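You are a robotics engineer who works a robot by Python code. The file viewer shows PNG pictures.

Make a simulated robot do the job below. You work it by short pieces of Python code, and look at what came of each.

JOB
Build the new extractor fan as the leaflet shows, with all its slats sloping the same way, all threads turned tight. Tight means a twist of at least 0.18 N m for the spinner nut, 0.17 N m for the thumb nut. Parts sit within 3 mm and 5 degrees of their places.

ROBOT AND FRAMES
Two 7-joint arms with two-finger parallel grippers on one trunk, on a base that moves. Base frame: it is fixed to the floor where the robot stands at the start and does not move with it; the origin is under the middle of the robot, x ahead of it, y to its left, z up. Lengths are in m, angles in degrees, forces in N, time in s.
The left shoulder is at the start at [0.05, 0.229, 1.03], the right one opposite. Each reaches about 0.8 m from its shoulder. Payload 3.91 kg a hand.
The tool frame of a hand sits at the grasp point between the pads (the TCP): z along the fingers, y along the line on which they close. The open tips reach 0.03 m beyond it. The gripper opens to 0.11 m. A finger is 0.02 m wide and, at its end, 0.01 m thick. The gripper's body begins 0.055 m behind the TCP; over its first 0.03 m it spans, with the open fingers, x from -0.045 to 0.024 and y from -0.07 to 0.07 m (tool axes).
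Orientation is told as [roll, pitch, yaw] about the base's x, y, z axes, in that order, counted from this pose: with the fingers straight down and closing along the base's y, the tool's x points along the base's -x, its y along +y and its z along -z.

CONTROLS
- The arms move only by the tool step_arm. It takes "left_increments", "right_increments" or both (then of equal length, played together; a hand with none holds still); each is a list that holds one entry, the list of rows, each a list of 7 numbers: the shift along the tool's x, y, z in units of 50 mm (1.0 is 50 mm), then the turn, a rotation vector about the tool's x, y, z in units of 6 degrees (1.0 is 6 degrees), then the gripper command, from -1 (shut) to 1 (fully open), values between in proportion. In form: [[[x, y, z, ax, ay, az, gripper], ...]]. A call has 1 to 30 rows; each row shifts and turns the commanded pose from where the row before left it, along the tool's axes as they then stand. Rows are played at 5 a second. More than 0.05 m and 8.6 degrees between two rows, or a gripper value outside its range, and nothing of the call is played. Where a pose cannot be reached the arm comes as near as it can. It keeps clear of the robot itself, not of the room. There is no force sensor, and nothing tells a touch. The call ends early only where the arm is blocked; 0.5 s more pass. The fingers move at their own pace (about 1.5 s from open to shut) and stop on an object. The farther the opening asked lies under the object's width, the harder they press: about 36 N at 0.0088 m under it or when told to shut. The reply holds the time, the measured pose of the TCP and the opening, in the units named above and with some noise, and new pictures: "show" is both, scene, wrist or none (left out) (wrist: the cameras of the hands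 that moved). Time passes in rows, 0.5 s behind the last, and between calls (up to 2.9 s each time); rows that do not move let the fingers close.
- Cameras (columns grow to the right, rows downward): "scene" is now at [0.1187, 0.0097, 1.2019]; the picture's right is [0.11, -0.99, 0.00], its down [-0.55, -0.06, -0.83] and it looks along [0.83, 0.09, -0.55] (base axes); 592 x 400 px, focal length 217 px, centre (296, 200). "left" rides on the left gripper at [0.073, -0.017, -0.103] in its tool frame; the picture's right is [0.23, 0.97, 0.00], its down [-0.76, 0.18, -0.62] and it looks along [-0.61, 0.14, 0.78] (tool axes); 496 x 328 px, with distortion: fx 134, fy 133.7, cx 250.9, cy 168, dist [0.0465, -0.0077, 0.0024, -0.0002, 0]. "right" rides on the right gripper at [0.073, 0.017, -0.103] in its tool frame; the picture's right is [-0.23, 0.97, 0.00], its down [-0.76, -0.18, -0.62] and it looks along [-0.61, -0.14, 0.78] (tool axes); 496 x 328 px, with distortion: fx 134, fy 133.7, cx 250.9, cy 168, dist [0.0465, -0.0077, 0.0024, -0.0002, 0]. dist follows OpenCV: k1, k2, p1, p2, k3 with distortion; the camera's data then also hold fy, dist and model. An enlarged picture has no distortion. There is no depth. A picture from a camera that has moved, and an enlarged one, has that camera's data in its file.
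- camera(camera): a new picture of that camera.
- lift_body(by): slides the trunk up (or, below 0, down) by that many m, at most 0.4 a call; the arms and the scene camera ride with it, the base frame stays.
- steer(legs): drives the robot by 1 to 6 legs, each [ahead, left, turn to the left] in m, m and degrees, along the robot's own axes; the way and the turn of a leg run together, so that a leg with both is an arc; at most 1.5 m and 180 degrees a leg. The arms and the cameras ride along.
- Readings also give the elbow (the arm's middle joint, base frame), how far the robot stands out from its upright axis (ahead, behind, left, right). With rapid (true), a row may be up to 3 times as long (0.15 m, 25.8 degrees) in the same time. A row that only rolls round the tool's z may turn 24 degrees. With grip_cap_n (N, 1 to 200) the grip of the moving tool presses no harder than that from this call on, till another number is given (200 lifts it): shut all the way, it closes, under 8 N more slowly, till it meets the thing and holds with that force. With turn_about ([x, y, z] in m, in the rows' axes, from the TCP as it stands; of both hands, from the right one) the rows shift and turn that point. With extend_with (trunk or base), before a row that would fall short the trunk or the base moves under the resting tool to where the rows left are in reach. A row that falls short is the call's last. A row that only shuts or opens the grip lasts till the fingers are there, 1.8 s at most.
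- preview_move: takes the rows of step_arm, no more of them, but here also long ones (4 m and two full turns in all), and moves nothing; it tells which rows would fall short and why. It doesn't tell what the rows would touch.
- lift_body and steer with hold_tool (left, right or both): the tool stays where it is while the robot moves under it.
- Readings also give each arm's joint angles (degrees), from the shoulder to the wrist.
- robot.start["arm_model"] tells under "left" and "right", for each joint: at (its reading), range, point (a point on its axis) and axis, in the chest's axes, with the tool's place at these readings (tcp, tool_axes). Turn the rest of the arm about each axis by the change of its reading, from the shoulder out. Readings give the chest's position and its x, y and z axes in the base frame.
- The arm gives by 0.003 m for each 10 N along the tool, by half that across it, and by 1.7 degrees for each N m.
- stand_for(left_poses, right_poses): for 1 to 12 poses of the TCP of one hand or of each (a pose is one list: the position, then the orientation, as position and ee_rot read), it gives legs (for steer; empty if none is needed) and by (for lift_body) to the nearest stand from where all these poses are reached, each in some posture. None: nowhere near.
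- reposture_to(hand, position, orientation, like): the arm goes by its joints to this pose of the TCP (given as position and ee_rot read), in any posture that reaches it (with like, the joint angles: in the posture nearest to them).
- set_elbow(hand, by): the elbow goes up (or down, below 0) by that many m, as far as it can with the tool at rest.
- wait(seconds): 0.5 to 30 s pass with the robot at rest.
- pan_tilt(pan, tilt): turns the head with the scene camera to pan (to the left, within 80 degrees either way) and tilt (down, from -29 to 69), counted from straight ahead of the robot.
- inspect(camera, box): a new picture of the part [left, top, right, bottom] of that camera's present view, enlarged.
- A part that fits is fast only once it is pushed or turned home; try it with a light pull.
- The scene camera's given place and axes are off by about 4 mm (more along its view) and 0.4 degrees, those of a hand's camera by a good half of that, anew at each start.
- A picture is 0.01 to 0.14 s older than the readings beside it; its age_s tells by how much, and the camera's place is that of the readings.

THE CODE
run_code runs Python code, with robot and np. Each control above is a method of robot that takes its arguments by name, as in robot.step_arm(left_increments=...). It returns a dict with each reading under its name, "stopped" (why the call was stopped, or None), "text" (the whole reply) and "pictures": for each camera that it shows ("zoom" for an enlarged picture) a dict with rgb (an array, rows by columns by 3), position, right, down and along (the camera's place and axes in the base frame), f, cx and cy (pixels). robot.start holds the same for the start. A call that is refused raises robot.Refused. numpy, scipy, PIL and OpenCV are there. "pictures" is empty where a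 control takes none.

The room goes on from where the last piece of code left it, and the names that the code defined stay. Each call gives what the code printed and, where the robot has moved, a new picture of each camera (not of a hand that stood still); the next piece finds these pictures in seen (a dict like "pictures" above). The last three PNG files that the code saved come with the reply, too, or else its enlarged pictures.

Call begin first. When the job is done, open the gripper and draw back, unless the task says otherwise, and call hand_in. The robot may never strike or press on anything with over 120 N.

Request:
begin()

```text
The code runs in /workdir/runs/start0.
t: 0.0
left_position: [0.3811, 0.1667, 1.1051]
left_ee_rot: [0.0, -0.1, -0.1]
left_opening: 0.1098
left_joint angles: [119.5, 39.2, -77.8, 98.5, -60.3, 115.2, -111.4]
left_elbow: [0.2685, 0.4077, 1.159]
right_position: [0.2821, -0.0626, 1.2105]
right_ee_rot: [0.1, 0.2, -0.1]
right_opening: 0.11
right_joint angles: [140.0, 21.3, -79.0, 87.6, -39.6, 115.2, -96.8]
right_elbow: [0.2369, -0.322, 1.2576]
trunk travel left (down, up): [-0.25, 0.253]
robot x, y, heading: [0.0017, -0.0016, -0.1]
stands out: [0.426, 0.295, 0.476, 0.388]
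chest position: [-0.0005, 0.0004, 1.0302]
chest axes: [[1.0, 0.0, 0.0], [0.0, 1.0, 0.0], [0.0, 0.0, 1.0]]
head pan, tilt: [6.2, 33.4]
at 0 s; pictures: scene, right, left
```

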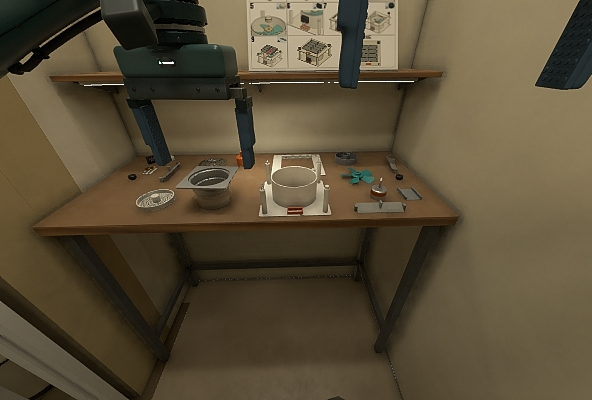

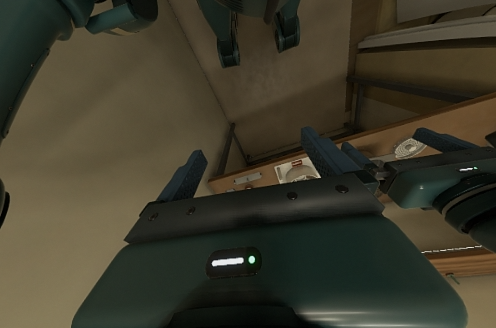

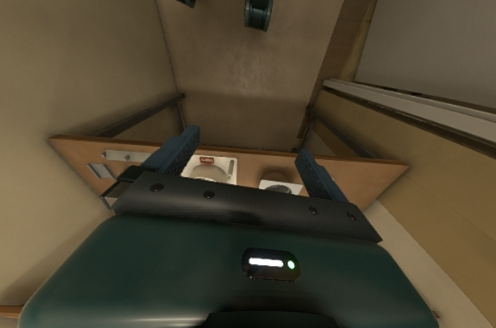

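```python
import json
print({k:(v if k not in('pictures',) else None) for k,v in robot.start.items()})
from PIL import Image
r=robot.inspect(camera='scene',box=[240,0,400,80]); Image.fromarray(r['pictures']['zoom']['rgb']).save('a.png')
print(r['text'])
r=robot.inspect(camera='scene',box=[120,130,280,230]); Image.fromarray(r['pictures']['zoom']['rgb']).save('b.png')
r=robot.inspect(camera='scene',box=[270,130,430,230]); Image.fromarray(r['pictures']['zoom']['rgb']).save('c.png')
print({k:(v if k!='rgb' else v.shape) for k,v in r['pictures']['zoom'].items()})
```

```text
{'stopped': None, 'text': 't: 0.0\nleft_position: [0.3811, 0.1667, 1.1051]\nleft_ee_rot: [0.0, -0.1, -0.1]\nleft_opening: 0.1098\nleft_joint angles: [119.5, 39.2, -77.8, 98.5, -60.3, 115.2, -111.4]\nleft_elbow: [0.2685, 0.4077, 1.159]\nright_position: [0.2821, -0.0626, 1.2105]\nright_ee_rot: [0.1, 0.2, -0.1]\nright_opening: 0.11\nright_joint angles: [140.0, 21.3, -79.0, 87.6, -39.6, 115.2, -96.8]\nright_elbow: [0.2369, -0.322, 1.2576]\ntrunk travel left (down, up): [-0.25, 0.253]\nrobot x, y, heading: [0.0017, -0.0016, -0.1]\nstands out: [0.426, 0.295, 0.476, 0.388]\nchest position: [-0.0005, 0.0004, 1.0302]\nchest axes: [[1.0, 0.0, 0.0], [0.0, 1.0, 0.0], [0.0, 0.0, 1.0]]\nhead pan, tilt: [6.2, 33.4]', 't': 0.0, 'left_position': [0.3811, 0.1667, 1.1051], 'left_ee_rot': [0.0, -0.1, -0.1], 'left_opening': 0.1098, 'left_joint angles': [119.5, 39.2, -77.8, 98.5, -60.3, 115.2, -111.4], 'left_elbow': [0.2685, 0.4077, 1.159], 'right_position': [0.2821, -0.0626, 1.2105], 'right_ee_rot': [0.1, 0.2, -0.1], 'right_opening': 0.11, 'right_joint angles': [140.0, 21.3, -79.0, 87.6, -39.6, 115.2, -96.8], 'right_elbow': [0.2369, -0.322, 1.2576], 'trunk travel left (down, up)': [-0.25, 0.253], 'robot x, y, heading': [0.0017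, -0.0016, -0.1], 'stands out': [0.426, 0.295, 0.476, 0.388], 'chest position': [-0.0005, 0.0004, 1.0302], 'chest axes': [[1.0, 0.0, 0.0], [0.0, 1.0, 0.0], [0.0, 0.0, 1.0]], 'head pan, tilt': [6.2, 33.4], 'pictures': None, 'arm_model': {'left': {'at': [119.53, 39.18, -77.83, 98.47, -60.31, 115.16, -111.38], 'range': [[-66.0, 170.0], [-23.0, 147.0], [-147.0, 147.0], [2.0, 144.0], [-164.0, 164.0], [-115.0, 115.0], [-172.0, 172.0]], 'point': [[0.05, 0.1646, 0.0], [0.05, 0.229, 0.0], [0.1127, 0.2878, 0.0355], [0.2677, 0.4097, 0.1282], [0.314, 0.3391, 0.1781], [0.3812, 0.1672, 0.2651], [0.3813, 0.1672, 0.2101]], 'axis': [[0.0, -1.0, 0.0], [-0.4929, 0.0, 0.8701], [-0.6744, -0.6318, -0.3821], [0.5977, -0.1634, -0.7849], [-0.3294, 0.8425, -0.4262], [0.931, 0.365, 0.0019], [-0.0022, 0.0004, 1.0]], 'slides': [False, False, False, False, False, False, False], 'tcp': [0.3816, 0.1671, 0.0751], 'tool_axes': [[-1.0, -0.0005, -0.0022], [-0.0005, 1.0, -0.0004], [0.0022, -0.0004, -1.0]]}, 'right': {'at': [139.98, 21.25, -78.99, 87.56, -39.65, 115.16, -96.85], 'range': [[-66.0, 170.0], [-23.0, 147.0], [-147.0, 147.0], [2.0, 144.0], [-164.0, 164.0], [-115.0, 115.0], [-172.0, 172.0]], 'point': [[0.05, -0.1646, 0.0], [0.05, -0.229, 0.0], [0.1057, -0.2627, 0.0664], [0.2374, -0.3231, 0.2292], [0.2597, -0.2448, 0.2839], [0.2817, -0.0615, 0.3707], [0.2817, -0.0615, 0.3157]], 'axis': [[0.0, -1.0, 0.0], [0.7658, 0.0, -0.643], [0.5993, -0.3625, 0.7137], [-0.7963, -0.178, 0.5782], [0.108, 0.8986, 0.4254], [-0.9929, 0.1189, 0.0009], [-0.0009, 0.0003, -1.0]], 'slides': [False, False, False, False, False, False, False], 'tcp': [0.2816, -0.0615, 0.1807], 'tool_axes': [[-1.0, -0.0004, 0.0009], [-0.0004, 1.0, 0.0003], [-0.0009, 0.0003, -1.0]]}}}
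3.70 times; it has an f, cx and cy of its own
{'position': array([0.1187, 0.0097, 1.2019]), 'right': array([ 0.1085, -0.9941,  0.    ]), 'down': array([-0.5476, -0.0598, -0.8346]), 'along': array([ 0.8297,  0.0906, -0.5508]), 'f': 803.6, 'cx': 96.2, 'cy': 274.0, 'age_s': 0.023, 'rgb': (400, 592, 3)}
at 0 s; pictures: a.png, b.png, c.png
```

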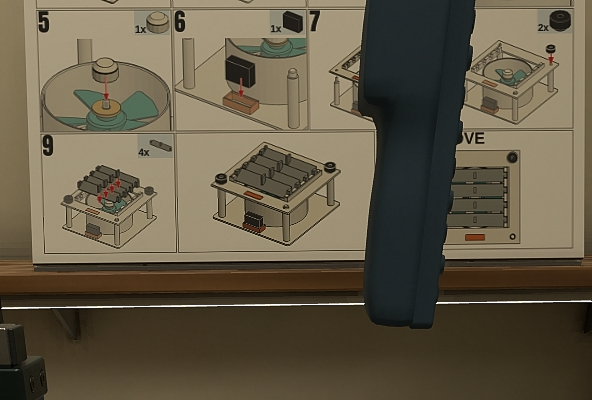

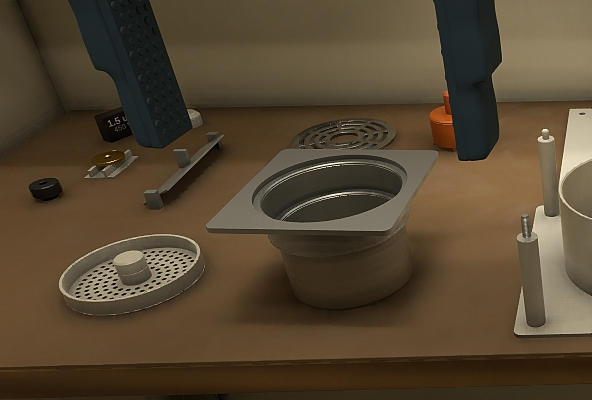

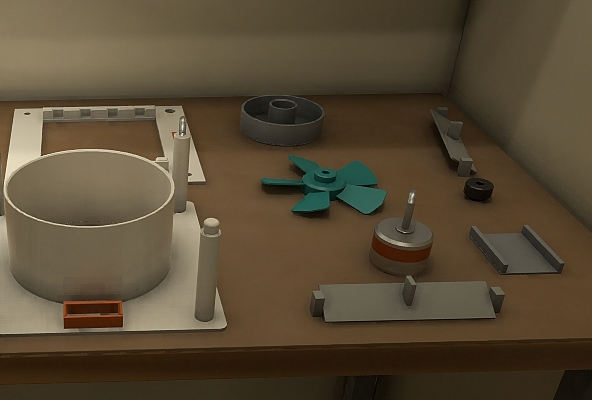

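```python
src = r'''
import numpy as np, cv2, time
from scipy.spatial.transform import Rotation as Rot
from PIL import Image
R0=np.diag([-1.,1.,-1.])
def RfromE(e): return Rot.from_euler('xyz',e,degrees=True).as_matrix()@R0
def EfromR(R): return Rot.from_matrix(R@R0.T).as_euler('xyz',degrees=True)
ST={}
G={'left':1.0,'right':1.0}
def upd(r):
    for k,v in r.items():
        if k not in('pictures','text'): ST[k]=v
    if r.get('stopped'): print('STOPPED:',r['stopped'])
    return r
def pose(h): return np.array(ST[h+'_position'],float), RfromE(ST[h+'_ee_rot'])
def g_of(w): return float(np.clip(w/0.11*2-1,-1,1))
def rows_between(p,R,p2,R2,g,step=0.04,ang=7.0,nmin=1):
    d=p2-p; rv=Rot.from_matrix(R.T@R2).as_rotvec()
    n=int(max(nmin,np.ceil(np.linalg.norm(d)/step-1e-9),np.ceil(np.degrees(np.linalg.norm(rv))/ang-1e-9)))
    rows=[];Rc=R.copy()
    for i in range(n):
        s=Rc.T@(d/n)
        rows.append([*(s/0.05),*(np.degrees(rv)/n/6),g])
        Rc=Rc@Rot.from_rotvec(rv/n).as_matrix()
    return [[float(x) for x in r] for r in rows]
def save(pic,name,scale=1):
    im=Image.fromarray(pic['rgb'])
    if scale!=1: im=im.resize((int(im.width*scale),int(im.height*scale)),Image.LANCZOS)
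    im.save(name)
def status():
    for h in('left','right'):
        print(h,ST[h+'_position'],ST[h+'_ee_rot'],'open',ST[h+'_opening'],'J',ST[h+'_joint angles'])
    print('base',ST['robot x, y, heading'],'chest',ST['chest position'],'t',ST['t'])
'''
open('lib.py','w').write(src); exec(src)
upd(robot.start)
pl,Rl=pose('left'); pr,Rr=pose('right')
a=rows_between(pl,Rl,np.array([0.30,0.36,1.10]),RfromE([0,0,0]),1,nmin=8)
b=rows_between(pr,Rr,np.array([0.30,-0.33,1.10]),RfromE([0,0,0]),1,nmin=8)
print(len(a),len(b))
print(robot.preview_move(left_increments=[a],right_increments=[b])['text'])
r=upd(robot.step_arm(left_increments=[a],right_increments=[b]))
print(r['text'])
r=upd(robot.pan_tilt(pan=0,tilt=0)); save(r['pictures']['scene'],'a.png')
```

```text
8 8
left hand would fall short: row 8 (row 8: joint 1, 6 at its end (1 is at the shoulder); short by 0.004 m and 0.0 degrees; another posture of the arm reaches the last pose; with extend_with the robot looks for a place from which the rows are in reach)
STOPPED: stopped in row 3 (right hand): the arm was blocked; the commanded pose is now the measured one
t: 1.1
left_position: [0.3671, 0.2048, 1.1041]
left_ee_rot: [-0.1, -0.1, -0.1]
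left_opening: 0.1098
left_joint angles: [127.4, 46.7, -86.8, 102.4, -56.5, 112.6, -116.7]
left_elbow: [0.2307, 0.44, 1.1657]
right_position: [0.2831, -0.1121, 1.1886]
right_ee_rot: [-0.2, -0.2, 0.3]
right_opening: 0.11
right_joint angles: [143.1, 31.8, -86.1, 96.8, -38.1, 112.3, -102.7]
right_elbow: [0.2125, -0.374, 1.2514]
left joints allow a turn about the tool's z of: [50.0, -310.0]
right joints allow a turn about the tool's z of: [290.0, -70.0]
trunk travel left (down, up): [-0.25, 0.253]
robot x, y, heading: [0.0016, -0.0015, -0.1]
stands out: [0.412, 0.295, 0.505, 0.435]
chest position: [-0.0007, 0.0014, 1.0303]
chest axes: [[1.0, -0.0001, 0.0008], [0.0001, 1.0, -0.0012], [-0.0008, 0.0012, 1.0]]
head pan, tilt: [6.2, 33.4]
stopped in row 3 (right hand): the arm was blocked; the commanded pose is now the measured one
at 2 s; pictures: scene, right, left, a.png
```

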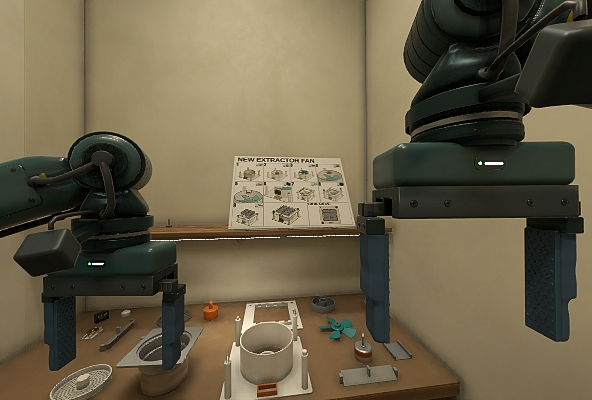

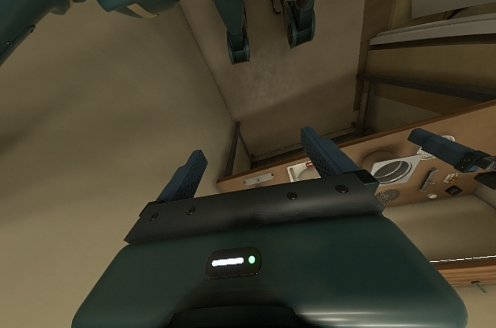

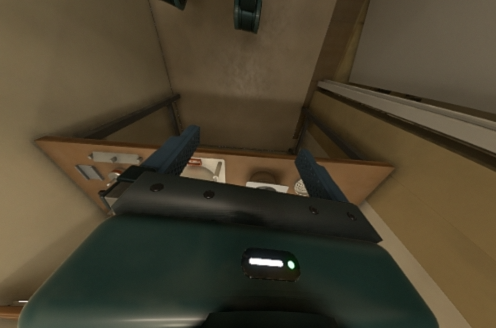

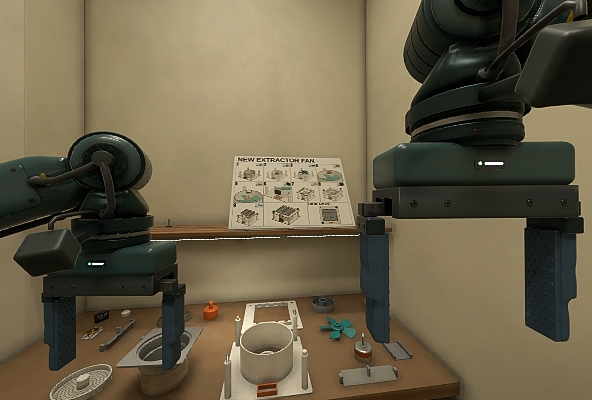

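```python
r=robot.inspect(camera='scene',box=[225,148,360,238]); save(r['pictures']['zoom'],'a.png',2)
r=upd(robot.pan_tilt(pan=-75,tilt=15)); save(r['pictures']['scene'],'b.png'); PR=r['pictures']['scene']
r=upd(robot.pan_tilt(pan=75,tilt=15)); save(r['pictures']['scene'],'c.png'); PL=r['pictures']['scene']
```

```text
at 7 s; pictures: scene, a.png, b.png, c.png
```

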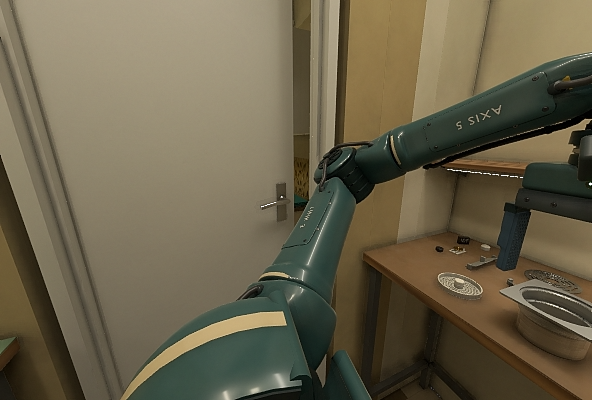

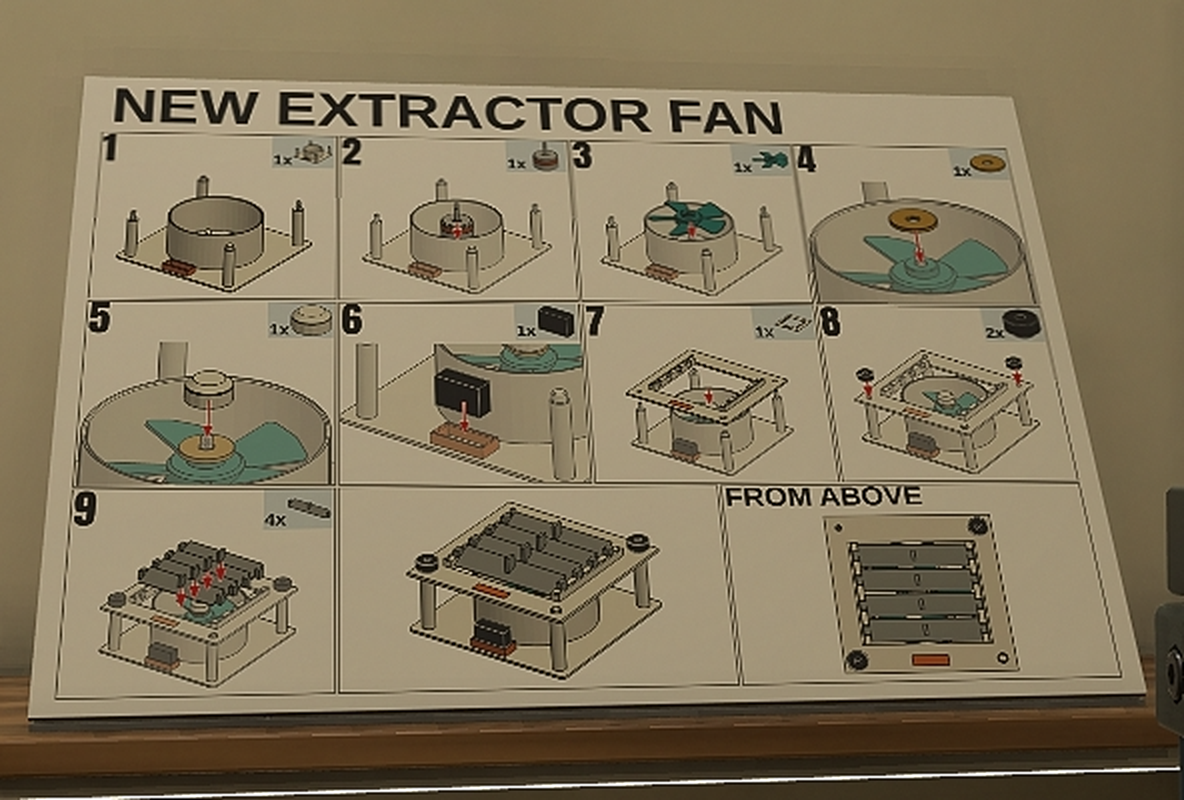

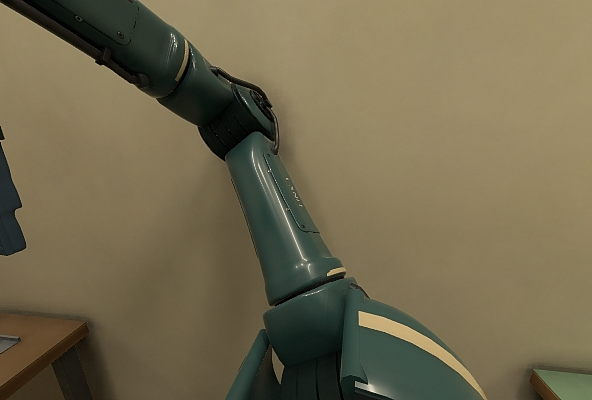

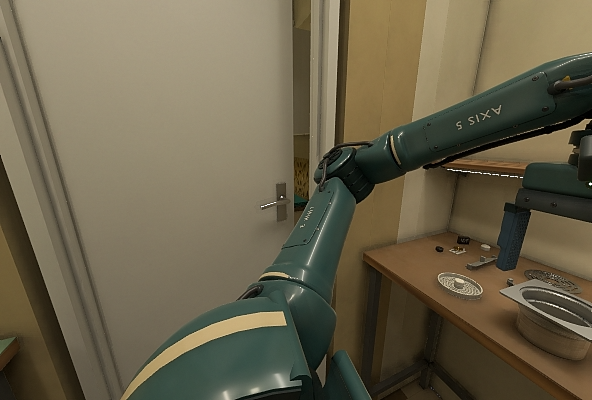

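```python
pr,Rr=pose('right')
b=rows_between(pr,Rr,np.array([0.282,-0.06,1.21]),RfromE([0,0,0]),1,nmin=4)
r=upd(robot.step_arm(right_increments=[b])); print(r['text'])
r=upd(robot.pan_tilt(pan=0,tilt=0)); S0=r['pictures']['scene']
print({k:v for k,v in S0.items() if k!='rgb'})
r=robot.inspect(camera='scene',box=[228,160,300,208]); save(r['pictures']['zoom'],'a.png',2)
r=robot.inspect(camera='scene',box=[285,160,357,208]); save(r['pictures']['zoom'],'b.png',2)
r=robot.inspect(camera='scene',box=[228,195,350,235]); save(r['pictures']['zoom'],'c.png',2)
```

```text
t: 8.4
left_position: [0.3672, 0.2044, 1.1048]
left_ee_rot: [0.0, -0.1, -0.1]
left_opening: 0.1098
left_joint angles: [127.3, 46.8, -86.8, 102.6, -56.5, 112.5, -116.6]
left_elbow: [0.2307, 0.44, 1.1657]
right_position: [0.2802, -0.0597, 1.2086]
right_ee_rot: [-0.1, -0.1, 0.2]
right_opening: 0.11
right_joint angles: [144.6, 21.6, -85.6, 87.9, -36.7, 112.1, -100.7]
right_elbow: [0.2191, -0.3253, 1.27]
right joints allow a turn about the tool's z of: [290.0, -70.0]
trunk travel left (down, up): [-0.25, 0.253]
robot x, y, heading: [0.0017, -0.0016, -0.1]
stands out: [0.412, 0.295, 0.504, 0.386]
chest position: [-0.0006, 0.0005, 1.0303]
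chest axes: [[1.0, 0.0, -0.0001], [0.0, 1.0, 0.0001], [0.0001, -0.0001, 1.0]]
head pan, tilt: [74.9, 14.9]
{'position': array([1.2060e-01, 2.0000e-04, 1.2568e+00]), 'right': array([ 0.0024, -1.    ,  0.    ]), 'down': array([-7.e-04,  0.e+00, -1.e+00]), 'along': array([ 1.0e+00,  2.4e-03, -7.0e-04]), 'f': 217.2, 'cx': 296.0, 'cy': 200.0, 'age_s': 0.03}
at 10 s; pictures: scene, right, a.png, b.png, c.png
```

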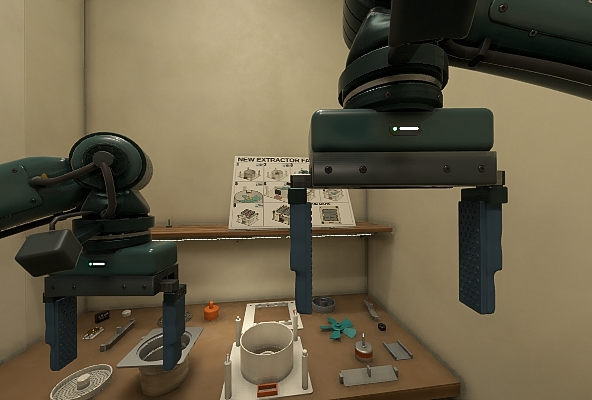

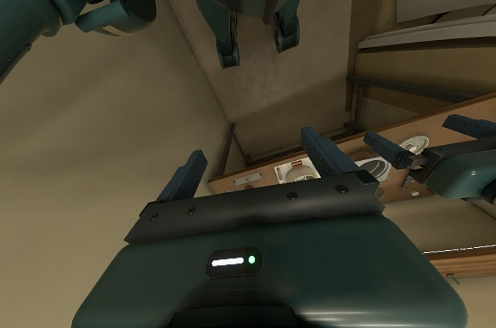

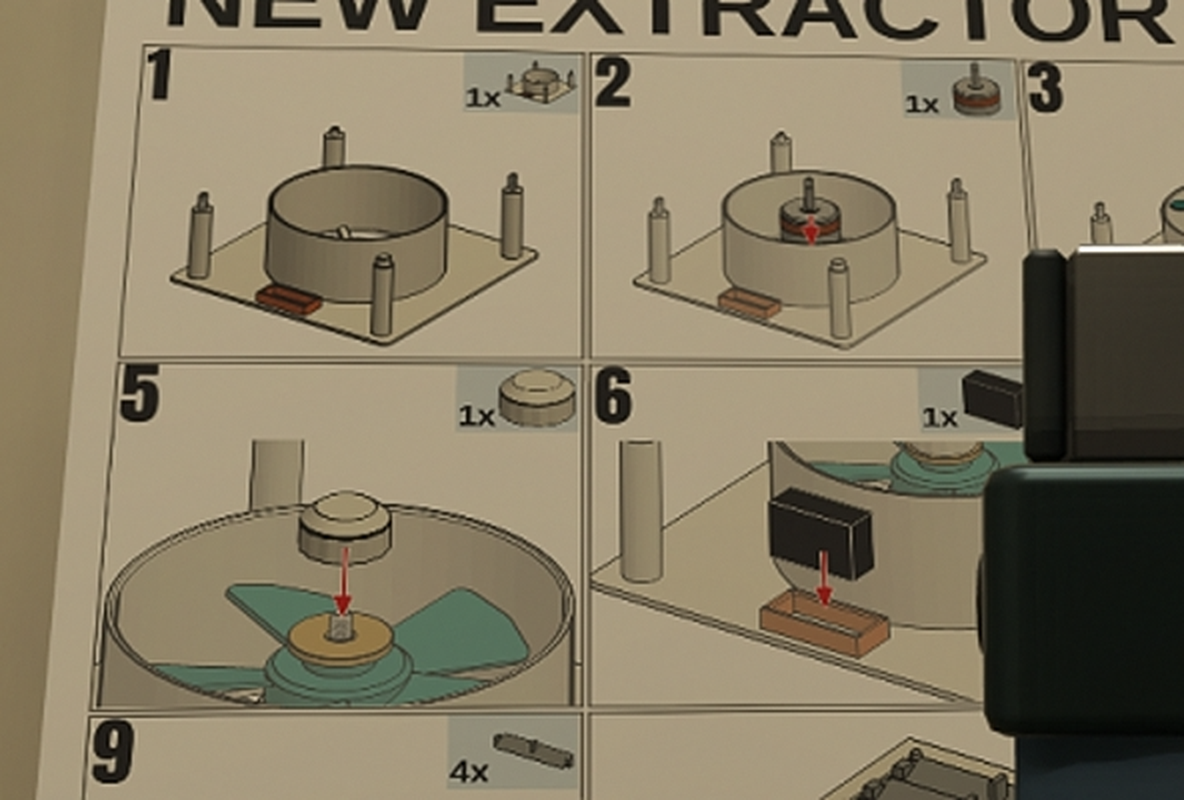

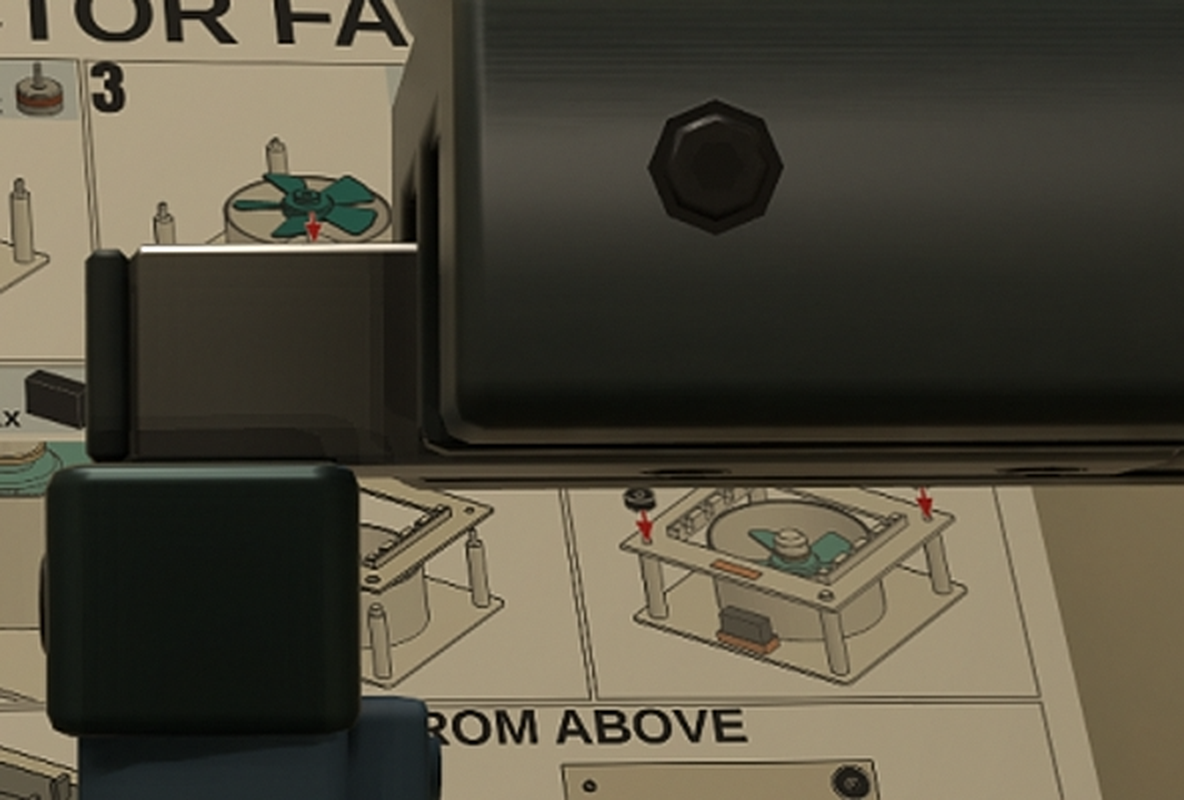

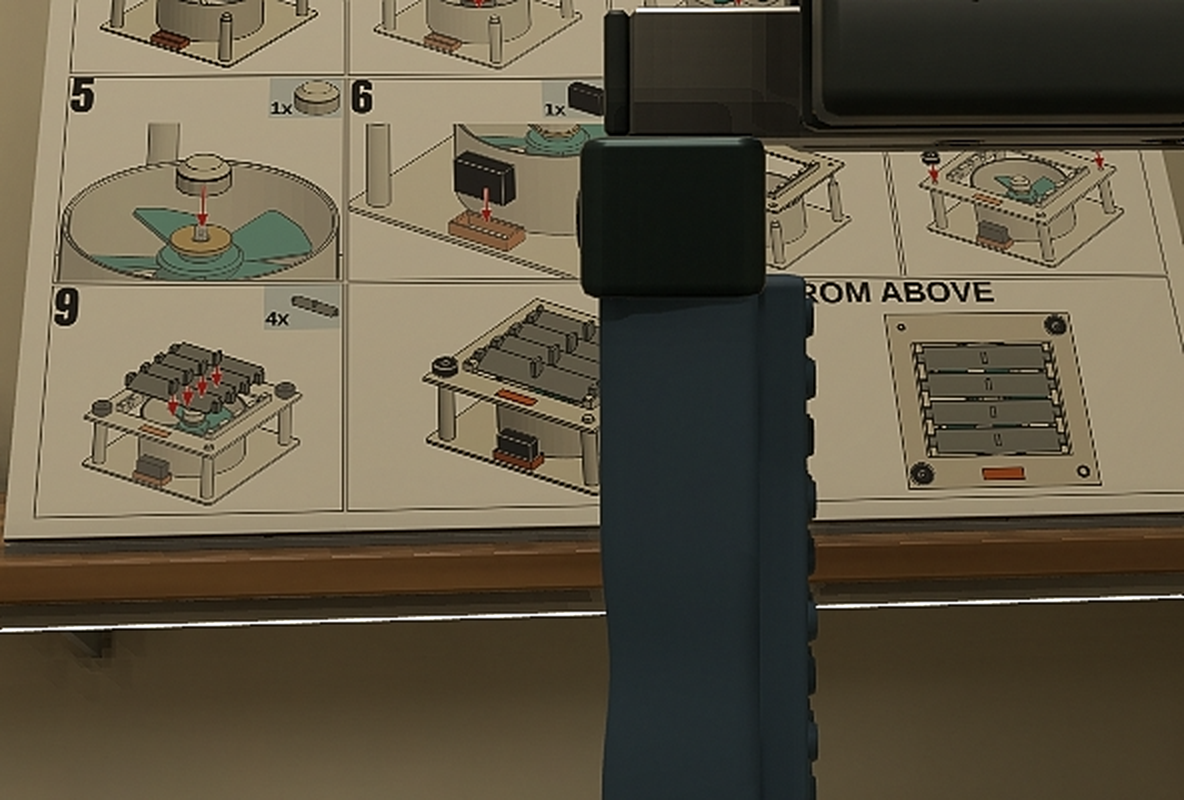

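```python
src2=r'''
def ray(pic,u,v):
    if pic.get('dist') is not None and np.any(np.array(pic['dist'])!=0):
        K=np.array([[pic['f'],0,pic['cx']],[0,pic.get('fy',pic['f']),pic['cy']],[0,0,1.]])
        xy=cv2.undistortPointsIter(np.array([[[u,v]]],float),K,np.array(pic['dist'],float),None,None,(3,100,1e-9))[0,0]
    else:
        xy=[(u-pic['cx'])/pic['f'],(v-pic['cy'])/pic.get('fy',pic['f'])]
    d=np.array(pic['along'])+xy[0]*np.array(pic['right'])+xy[1]*np.array(pic['down'])
    return np.array(pic['position'],float),d/np.linalg.norm(d)
def hit(pic,u,v,z,ax=2):
    o,d=ray(pic,u,v); return o+d*(z-o[ax])/d[ax]
def tri(obs):
    A=np.zeros((3,3));b=np.zeros(3);rs=[]
    for pic,u,v in obs:
        o,d=ray(pic,u,v);M=np.eye(3)-np.outer(d,d);A+=M;b+=M@o;rs.append((o,M))
    p=np.linalg.solve(A,b)
    return p,[round(float(np.linalg.norm(M@(p-o)))*1000,2) for o,M in rs]
def proj(pic,P):
    P=np.atleast_2d(P)-np.array(pic['position'])
    x=P@np.array(pic['right']);y=P@np.array(pic['down']);z=P@np.array(pic['along'])
    x=x/z;y=y/z
    if pic.get('dist') is not None:
        k1,k2,p1,p2,k3=pic['dist'];r2=x*x+y*y;s=1+k1*r2+k2*r2**2+k3*r2**3
        x,y=x*s+2*p1*x*y+p2*(r2+2*x*x),y*s+p1*(r2+2*y*y)+2*p2*x*y
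    return np.stack([pic['cx']+pic['f']*x,pic['cy']+pic.get('fy',pic['f'])*y],-1)
np.set_printoptions(precision=4,suppress=True,linewidth=160)
'''
open('lib.py','a').write(src2); exec(src2)
S=robot.start['pictures']['scene']
for n,(u,v) in dict(legFR=(380,351),legFL=(163,360),back=(270,281),wallR=(403,397),wallR2=(388,357),wallL=(187,302),wallL2=(152,397)).items(): print(n,hit(S,u,v,0))
print('FR corner',tri([(S,459,216),(S0,461,382),(PR,86,321)]))
print('FL corner',tri([(S,33,228),(PL,364,251)]))
for z in(0.72,0.75,0.8):
    print(z,[hit(S,u,v,z) for u,v in[(459,216),(33,228),(390,151),(140,156)]])
print('shelf FR',tri([(S,443,72),(S0,393,228)]))
print({k:v for k,v in seen['right'].items() if k!='rgb'})
```

```text
legFR [ 0.6404 -0.3468  0.    ]
legFL [0.4898 0.6854 0.    ]
back [0.9727 0.2708 0.    ]
wallR [ 0.4739 -0.407   0.    ]
wallR2 [ 0.6184 -0.3795  0.    ]
wallL [0.7792 0.7254 0.    ]
wallL2 [0.3587 0.6488 0.    ]
FR corner (array([ 0.5685, -0.3353,  0.8808]), [4.43, 3.11, 4.7])
FL corner (array([0.4432, 0.6697, 0.8713]), [7.33, 7.33])
0.72 [array([ 0.8041, -0.5096,  0.72  ]), array([0.5782, 0.9514, 0.72  ]), array([ 1.4483, -0.4238,  0.72  ]), array([1.2078, 1.0407, 0.72  ])]
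0.75 [array([ 0.7614, -0.4773,  0.75  ]), array([0.5496, 0.8928, 0.75  ]), array([ 1.3655, -0.3969,  0.75  ]), array([1.14  , 0.9765, 0.75  ])]
0.8 [array([ 0.6903, -0.4234,  0.8   ]), array([0.5019, 0.7951, 0.8   ]), array([ 1.2276, -0.3519,  0.8   ]), array([1.027 , 0.8696, 0.8   ])]
shelf FR (array([ 0.8012, -0.2983,  1.1689]), [3.2, 3.2])
{'position': array([ 0.2088, -0.0424,  1.3121]), 'right': array([ 0.2286,  0.9736, -0.0013]), 'down': array([ 0.7621, -0.1781,  0.6225]), 'along': array([ 0.6058, -0.1432, -0.7826]), 'f': 134.0, 'cx': 250.9, 'cy': 168.0, 'fy': 133.7, 'dist': array([ 0.0465, -0.0077,  0.0024, -0.0002,  0.    ]), 'model': 'radial', 'age_s': 0.051}
at 10 s; pictures: none, as the robot has not moved
```

```python
src3=r'''
AM=robot.start['arm_model']
def fk(h,q,full=False):
    m=AM[h];R=np.eye(3);t=np.zeros(3);pts=[];axs=[]
    for i in range(7):
        p=np.array(m['point'][i]);a=np.array(m['axis'][i]);a=a/np.linalg.norm(a)
        pts.append(R@p+t);axs.append(R@a)
        Ri=Rot.from_rotvec(a*np.radians(q[i]-m['at'][i])).as_matrix()
        t=R@(p-Ri@p)+t;R=R@Ri
    P=R@np.array(m['tcp'])+t;RT=R@np.array(m['tool_axes']).T
    return (P,RT,np.array(pts),np.array(axs)) if full else (P,RT)
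def chest():
    return np.array(ST['chest position']),np.array(ST['chest axes']).T
def fkw(h,q,ch=None):
    c,C=ch or chest();P,R,pts,axs=fk(h,q,True)
    return C@P+c,C@R,pts@C.T+c
from scipy.optimize import least_squares
def ik(h,p,R,q0,ch=None,j2=None,w=0.0003):
    c,C=ch or chest();pc=C.T@(np.array(p)-c);Rc=C.T@R
    lo,hi=np.array(AM[h]['range']).T
    q0=np.clip(np.array(q0,float),lo+0.01,hi-0.01)
    def f(q):
        P,RR=fk(h,q)
        e=[*(P-pc)*10,*Rot.from_matrix(Rc.T@RR).as_rotvec(),*(q-q0)*w*0.1]
        if j2 is not None: e.append((q[1]-j2)*0.002)
        return e
    s=least_squares(f,q0,bounds=(lo,hi))
    e=np.array(f(s.x))
    return s.x,np.linalg.norm(e[:3])*100,np.degrees(np.linalg.norm(e[3:6]))
'''
open('lib.py','a').write(src3); exec(src3)
for h in('left','right'):
    P,R,pts=fkw(h,ST[h+'_joint angles']);print(P,EfromR(R),pts[3],ST[h+'_position'],ST[h+'_elbow'])
for n,(u,v) in dict(base=(295,203),frame=(298,168),rotor=(358,178),motor=(378,196),slatF=(379,209),slatR=(392,166),nutR=(399,183),chan=(409,196),cup=(346,162),orange=(241,163),nutL=(132,178),cap=(151,162),washer=(149,173),slatL=(169,174),white=(170,162),sieve=(156,201),drain=(213,203)).items(): print(n,hit(S,u,v,0.878))
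ch=(np.array([0,0,1.28]),np.eye(3))
for h,s in(('right',-1),('left',1)):
  for p in([0.35,s*0.2,1.05],[0.40,s*0.2,1.0],[0.45,s*0.05,0.92]):
    for j2 in(10,25):
        q,e1,e2=ik(h,p,RfromE([0,0,0]),[20,15,-10,90,0,80,0] ,ch,j2=j2)
        print(h,p,q.round(0),round(e1,1),round(e2,1),fkw(h,q,ch)[2][3])
```

```text
[0.3663 0.2053 1.1038] [-0.0051 -0.073   0.009 ] [0.2291 0.4419 1.1686] [0.3672, 0.2045, 1.1048] [0.2307, 0.44, 1.1657]
[ 0.2808 -0.0594  1.2084] [ 0.0373  0.1421 -0.0898] [ 0.2195 -0.3251  1.2716] [0.2802, -0.0599, 1.2086] [0.2201, -0.3256, 1.2734]
base [0.592 0.064 0.878]
frame [0.8087 0.078  0.878 ]
rotor [ 0.7551 -0.1203  0.878 ]
motor [ 0.6515 -0.1619  0.878 ]
slatF [ 0.5882 -0.1517  0.878 ]
slatR [ 0.8614 -0.252   0.878 ]
nutR [ 0.7352 -0.2413  0.878 ]
chan [ 0.6609 -0.2477  0.878 ]
cup [ 0.8793 -0.0925  0.878 ]
orange [0.8285 0.2891 0.878 ]
nutL [0.6767 0.5983 0.878 ]
cap [0.8013 0.6216 0.878 ]
washer [0.716  0.5682 0.878 ]
slatL [0.7162 0.4975 0.878 ]
white [0.8089 0.552  0.878 ]
sieve [0.5609 0.4366 0.878 ]
drain [0.5684 0.2802 0.878 ]
right [0.35, -0.2, 1.05] [  42.   45.  -43.  128. -112.  115. -116.] 0.2 0.1 [ 0.2129 -0.4391  1.1193]
right [0.35, -0.2, 1.05] [  42.   45.  -43.  128. -112.  115. -116.] 0.1 0.1 [ 0.2131 -0.4392  1.1196]
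right [0.4, -0.2, 1.0] [  34.   36.  -37.  115. -127.  115. -131.] 0.2 0.2 [ 0.2071 -0.3995  1.0732]
right [0.4, -0.2, 1.0] [  34.   36.  -37.  115. -127.  115. -131.] 0.1 0.1 [ 0.2075 -0.3998  1.0738]
right [0.45, -0.05, 0.92] [  39.   10.  -50.   87. -144.  105. -130.] 0.0 0.0 [ 0.2528 -0.2683  1.048 ]
right [0.45, -0.05, 0.92] [  67.   20.  -90.   87. -111.   81. -112.] 0.0 0.0 [ 0.3239 -0.3178  1.1635]
left [0.35, 0.2, 1.05] [  42.   45.  -43.  128. -112.  115. -116.] 0.2 0.1 [0.2128 0.4391 1.1193]
left [0.35, 0.2, 1.05] [  42.   45.  -43.  128. -112.  115. -116.] 0.1 0.1 [0.213  0.4392 1.1196]
left [0.4, 0.2, 1.0] [  34.   36.  -37.  115. -127.  115. -131.] 0.2 0.2 [0.207  0.3996 1.0733]
left [0.4, 0.2, 1.0] [  34.   36.  -37.  115. -127.  115. -131.] 0.1 0.1 [0.2074 0.3998 1.0738]
left [0.45, 0.05, 0.92] [  39.   10.  -50.   87. -144.  105. -130.] 0.0 0.0 [0.2527 0.2683 1.048 ]
left [0.45, 0.05, 0.92] [  67.   20.  -90.   87. -111.   81. -112.] 0.0 0.0 [0.3239 0.3179 1.1635]
at 10 s; pictures: none, as the robot has not moved
```

```python
r=robot.inspect(camera='scene',box=[130,195,230,262]); save(r['pictures']['zoom'],'a.png',1.5)
r=robot.inspect(camera='scene',box=[65,295,165,362]); save(r['pictures']['zoom'],'b.png',1.5)
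r=robot.inspect(camera='scene',box=[320,300,440,390]); save(r['pictures']['zoom'],'c.png',1.5)
```

```text
at 10 s; pictures: a.png, b.png, c.png
```

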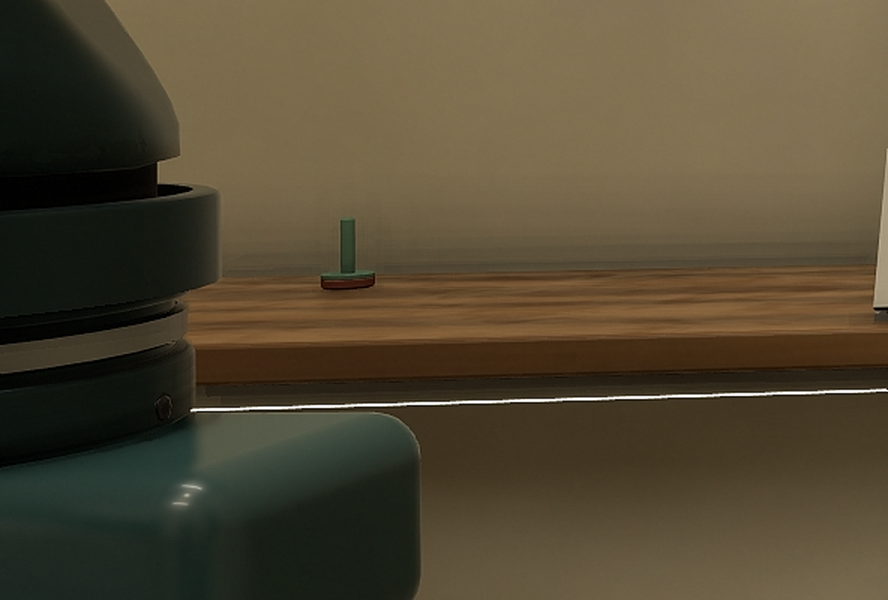

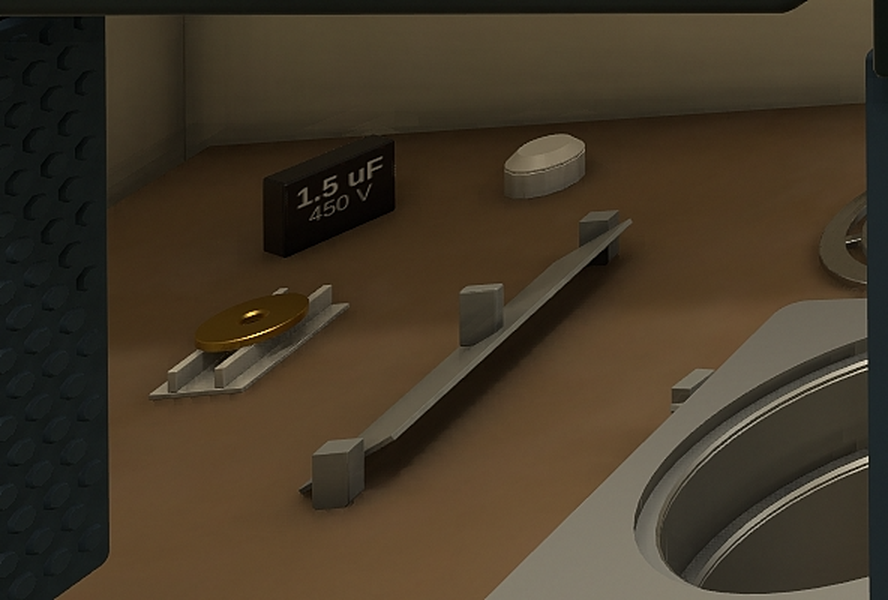

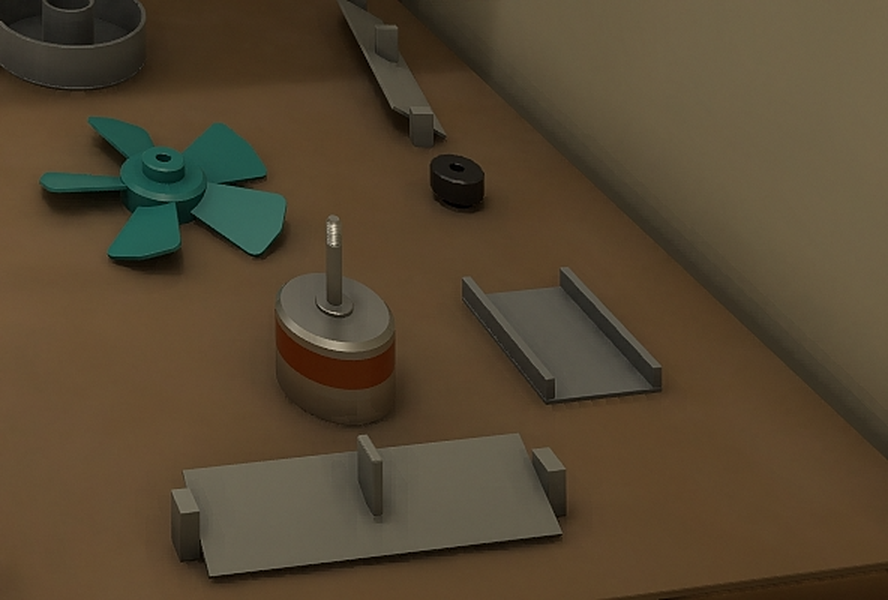

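```python
ch=(np.array([0,0,1.28]),np.eye(3))
for h,s in(('right',-1),('left',1)):
  for p in([0.45,s*0.22,1.10],[0.50,s*0.22,1.15],[0.50,s*0.2,1.0],[0.45,s*0.05,0.92],[0.55,s*0.2,1.2]):
    for j2 in(15,):
        q,e1,e2=ik(h,p,RfromE([0,0,0]),[20,15,-10,90,0,-80,0] ,ch,j2=j2)
        print(h,p,q.round(0),round(e1,1),round(e2,1),fkw(h,q,ch)[2][3])
def path(h,q1,ch,n=8,q0=None):
    q0=np.array(ST[h+'_joint angles'] if q0 is None else q0)
    for t in np.linspace(0,1,n+1):
        q=q0+(q1-q0)*t;P,R,pts=fkw(h,q,ch);print(round(t,2),'tcp',P.round(3),'z',R[:,2].round(2),'el',pts[3].round(3),'wr',pts[5].round(3))
q,_,_=ik('left',[0.5,0.2,1.05],RfromE([0,0,0]),[20,15,-10,90,0,-80,0],ch,j2=20);print(q);path('left',q,ch)
```

```text
right [0.45, -0.22, 1.1] [  59.   42.  -48.  106.   72. -115.   52.] 0.2 0.0 [ 0.265  -0.4236  1.1685]
right [0.5, -0.22, 1.15] [  73.   38.  -54.   92.   76. -115.   47.] 0.2 0.0 [ 0.2978 -0.4057  1.2176]
right [0.5, -0.2, 1.0] [  42.   23.  -32.   90.   41. -115.   32.] 0.1 0.1 [ 0.2579 -0.338   1.0766]
right [0.45, -0.05, 0.92] [ 46.  15. -61.  87.  46. -99.  57.] 0.0 0.0 [ 0.275  -0.292   1.0753]
right [0.55, -0.2, 1.2] [  85.   29.  -60.   73.   77. -115.   41.] 0.1 0.0 [ 0.3297 -0.3636  1.2674]
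left [0.45, 0.22, 1.1] [  59.   42.  -47.  106.   72. -115.   52.] 0.2 0.0 [0.2649 0.4236 1.1685]
left [0.5, 0.22, 1.15] [  73.   38.  -54.   92.   76. -115.   47.] 0.2 0.0 [0.2977 0.4057 1.2176]
left [0.5, 0.2, 1.0] [  42.   23.  -32.   90.   41. -115.   32.] 0.1 0.1 [0.2579 0.3381 1.0766]
left [0.45, 0.05, 0.92] [ 46.  15. -60.  87.  46. -99.  57.] 0.0 0.0 [0.2749 0.292  1.0752]
left [0.55, 0.2, 1.2] [  85.   29.  -60.   73.   77. -115.   41.] 0.1 0.0 [0.3297 0.3636 1.2674]
[  52.5632   29.0458  -41.0553   91.9951   55.2135 -115.       40.6971]
0.0 tcp [0.367 0.205 1.354] z [ 0. -0. -1.] el [0.23  0.441 1.418] wr [0.367 0.205 1.544]
0.12 tcp [0.371 0.088 1.362] z [-0.11 -0.56 -0.82] el [0.256 0.433 1.393] wr [0.392 0.195 1.518]
0.25 tcp [0.387 0.012 1.424] z [-0.15 -0.93 -0.34] el [0.278 0.424 1.362] wr [0.416 0.188 1.488]
0.38 tcp [ 0.448 -0.003  1.491] z [ 0.05 -0.98  0.19] el [0.295 0.415 1.327] wr [0.438 0.184 1.456]
0.5 tcp [0.546 0.035 1.503] z [ 0.47 -0.77  0.44] el [0.306 0.405 1.289] wr [0.457 0.181 1.42 ]
0.62 tcp [0.636 0.096 1.428] z [ 0.86 -0.45  0.25] el [0.31  0.396 1.248] wr [0.474 0.182 1.381]
0.75 tcp [0.666 0.148 1.287] z [ 0.94 -0.19 -0.27] el [0.307 0.387 1.206] wr [0.487 0.185 1.338]
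0.88 tcp [0.612 0.18  1.141] z [ 0.61 -0.06 -0.79] el [0.297 0.377 1.164] wr [0.496 0.192 1.291]
1.0 tcp [0.5  0.2  1.05] z [ 0. -0. -1.] el [0.279 0.368 1.123] wr [0.5  0.2  1.24]
at 10 s; pictures: none, as the robot has not moved
```

```python
pl,Rl=pose('left')
a=rows_between(pl,Rl,np.array([0.44,0.17,1.105]),RfromE([0,0,0]),1,step=0.02)
r=upd(robot.step_arm(left_increments=[a])); print(ST['left_elbow'],ST['stands out'])
r=upd(robot.lift_body(by=0.24)); print(ST['chest position'],ST['trunk travel left (down, up)'])
r=upd(robot.pan_tilt(pan=0,tilt=50)); S1=r['pictures']['scene']; save(S1,'a.png')
r=upd(robot.steer(legs=[[0,0.045,8.5]])); print(r['text']); S2=r['pictures']['scene']
```

```text
[0.2527, 0.3898, 1.2027] [0.489, 0.295, 0.455, 0.386]
[0.0011, -0.0009, 1.2689] [-0.49, 0.013]
t: 18.2
left_position: [0.4072, 0.2791, 1.3448]
left_ee_rot: [-0.1, -0.1, 8.4]
left_opening: 0.1098
left_joint angles: [131.3, 34.2, -100.6, 85.2, -57.0, 105.7, -127.5]
left_elbow: [0.1894, 0.4674, 1.4401]
right_position: [0.2834, 0.0286, 1.4486]
right_ee_rot: [0.0, 0.1, 8.2]
right_opening: 0.11
right_joint angles: [144.8, 21.6, -85.6, 87.5, -36.5, 112.2, -100.7]
right_elbow: [0.2633, -0.2436, 1.5109]
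trunk travel left (down, up): [-0.489, 0.014]
robot x, y, heading: [-0.0056, 0.0404, 8.5]
stands out: [0.489, 0.295, 0.456, 0.385]
chest position: [-0.0037, 0.046, 1.2697]
chest axes: [[0.9893, 0.1461, 0.0], [-0.1461, 0.9893, -0.0007], [-0.0001, 0.0007, 1.0]]
head pan, tilt: [0.0, 50.0]
at 18 s; pictures: scene, right, left, a.png
```

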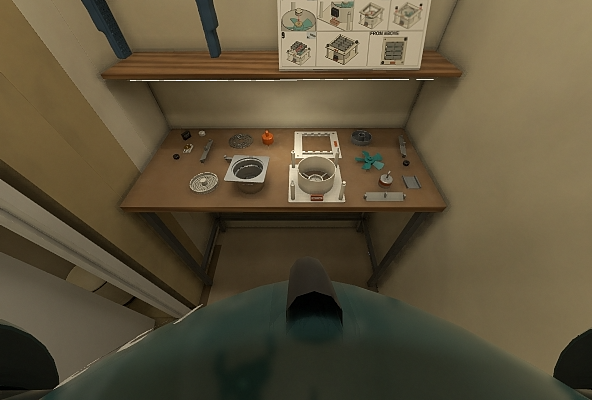

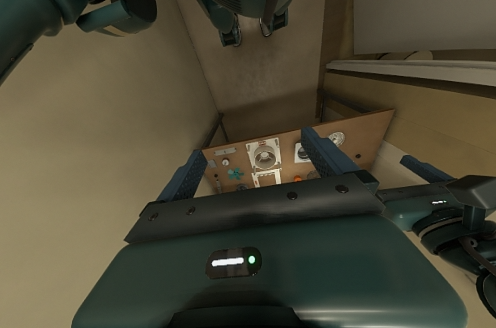

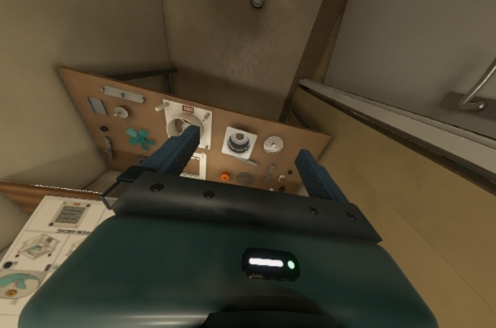

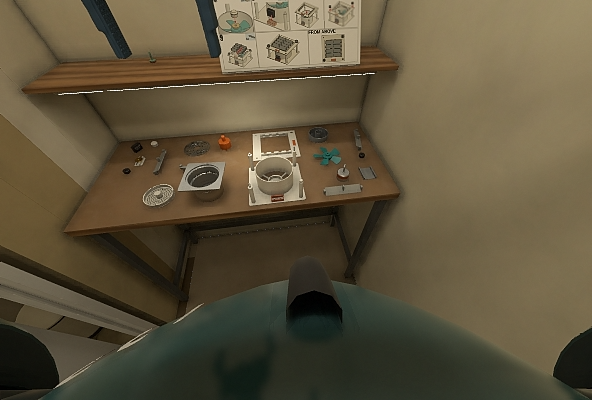

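```python
def chest():
    return np.array(ST['chest position']),np.array(ST['chest axes'])
def zoom(cam,box,name=None,scale=1.5):
    r=robot.inspect(camera=cam,box=[int(round(b)) for b in box]);z=r['pictures']['zoom']
    if name: save(z,name,scale)
    return z
for h in('left','right'):
    P,R,pts=fkw(h,ST[h+'_joint angles']);print(P,ST[h+'_position'])
Z1=zoom('scene',[268,148,368,214],'a.png',2)
Z2=zoom('scene',[280,112,380,178],'b.png',2)
Z3=zoom('scene',[340,130,450,210],'c.png',2)
```

```text
[0.4576 0.1503 1.3455] [0.4072, 0.2791, 1.3448]
[ 0.2657 -0.0545  1.45  ] [0.2834, 0.0286, 1.4486]
at 18 s; pictures: a.png, b.png, c.png
```

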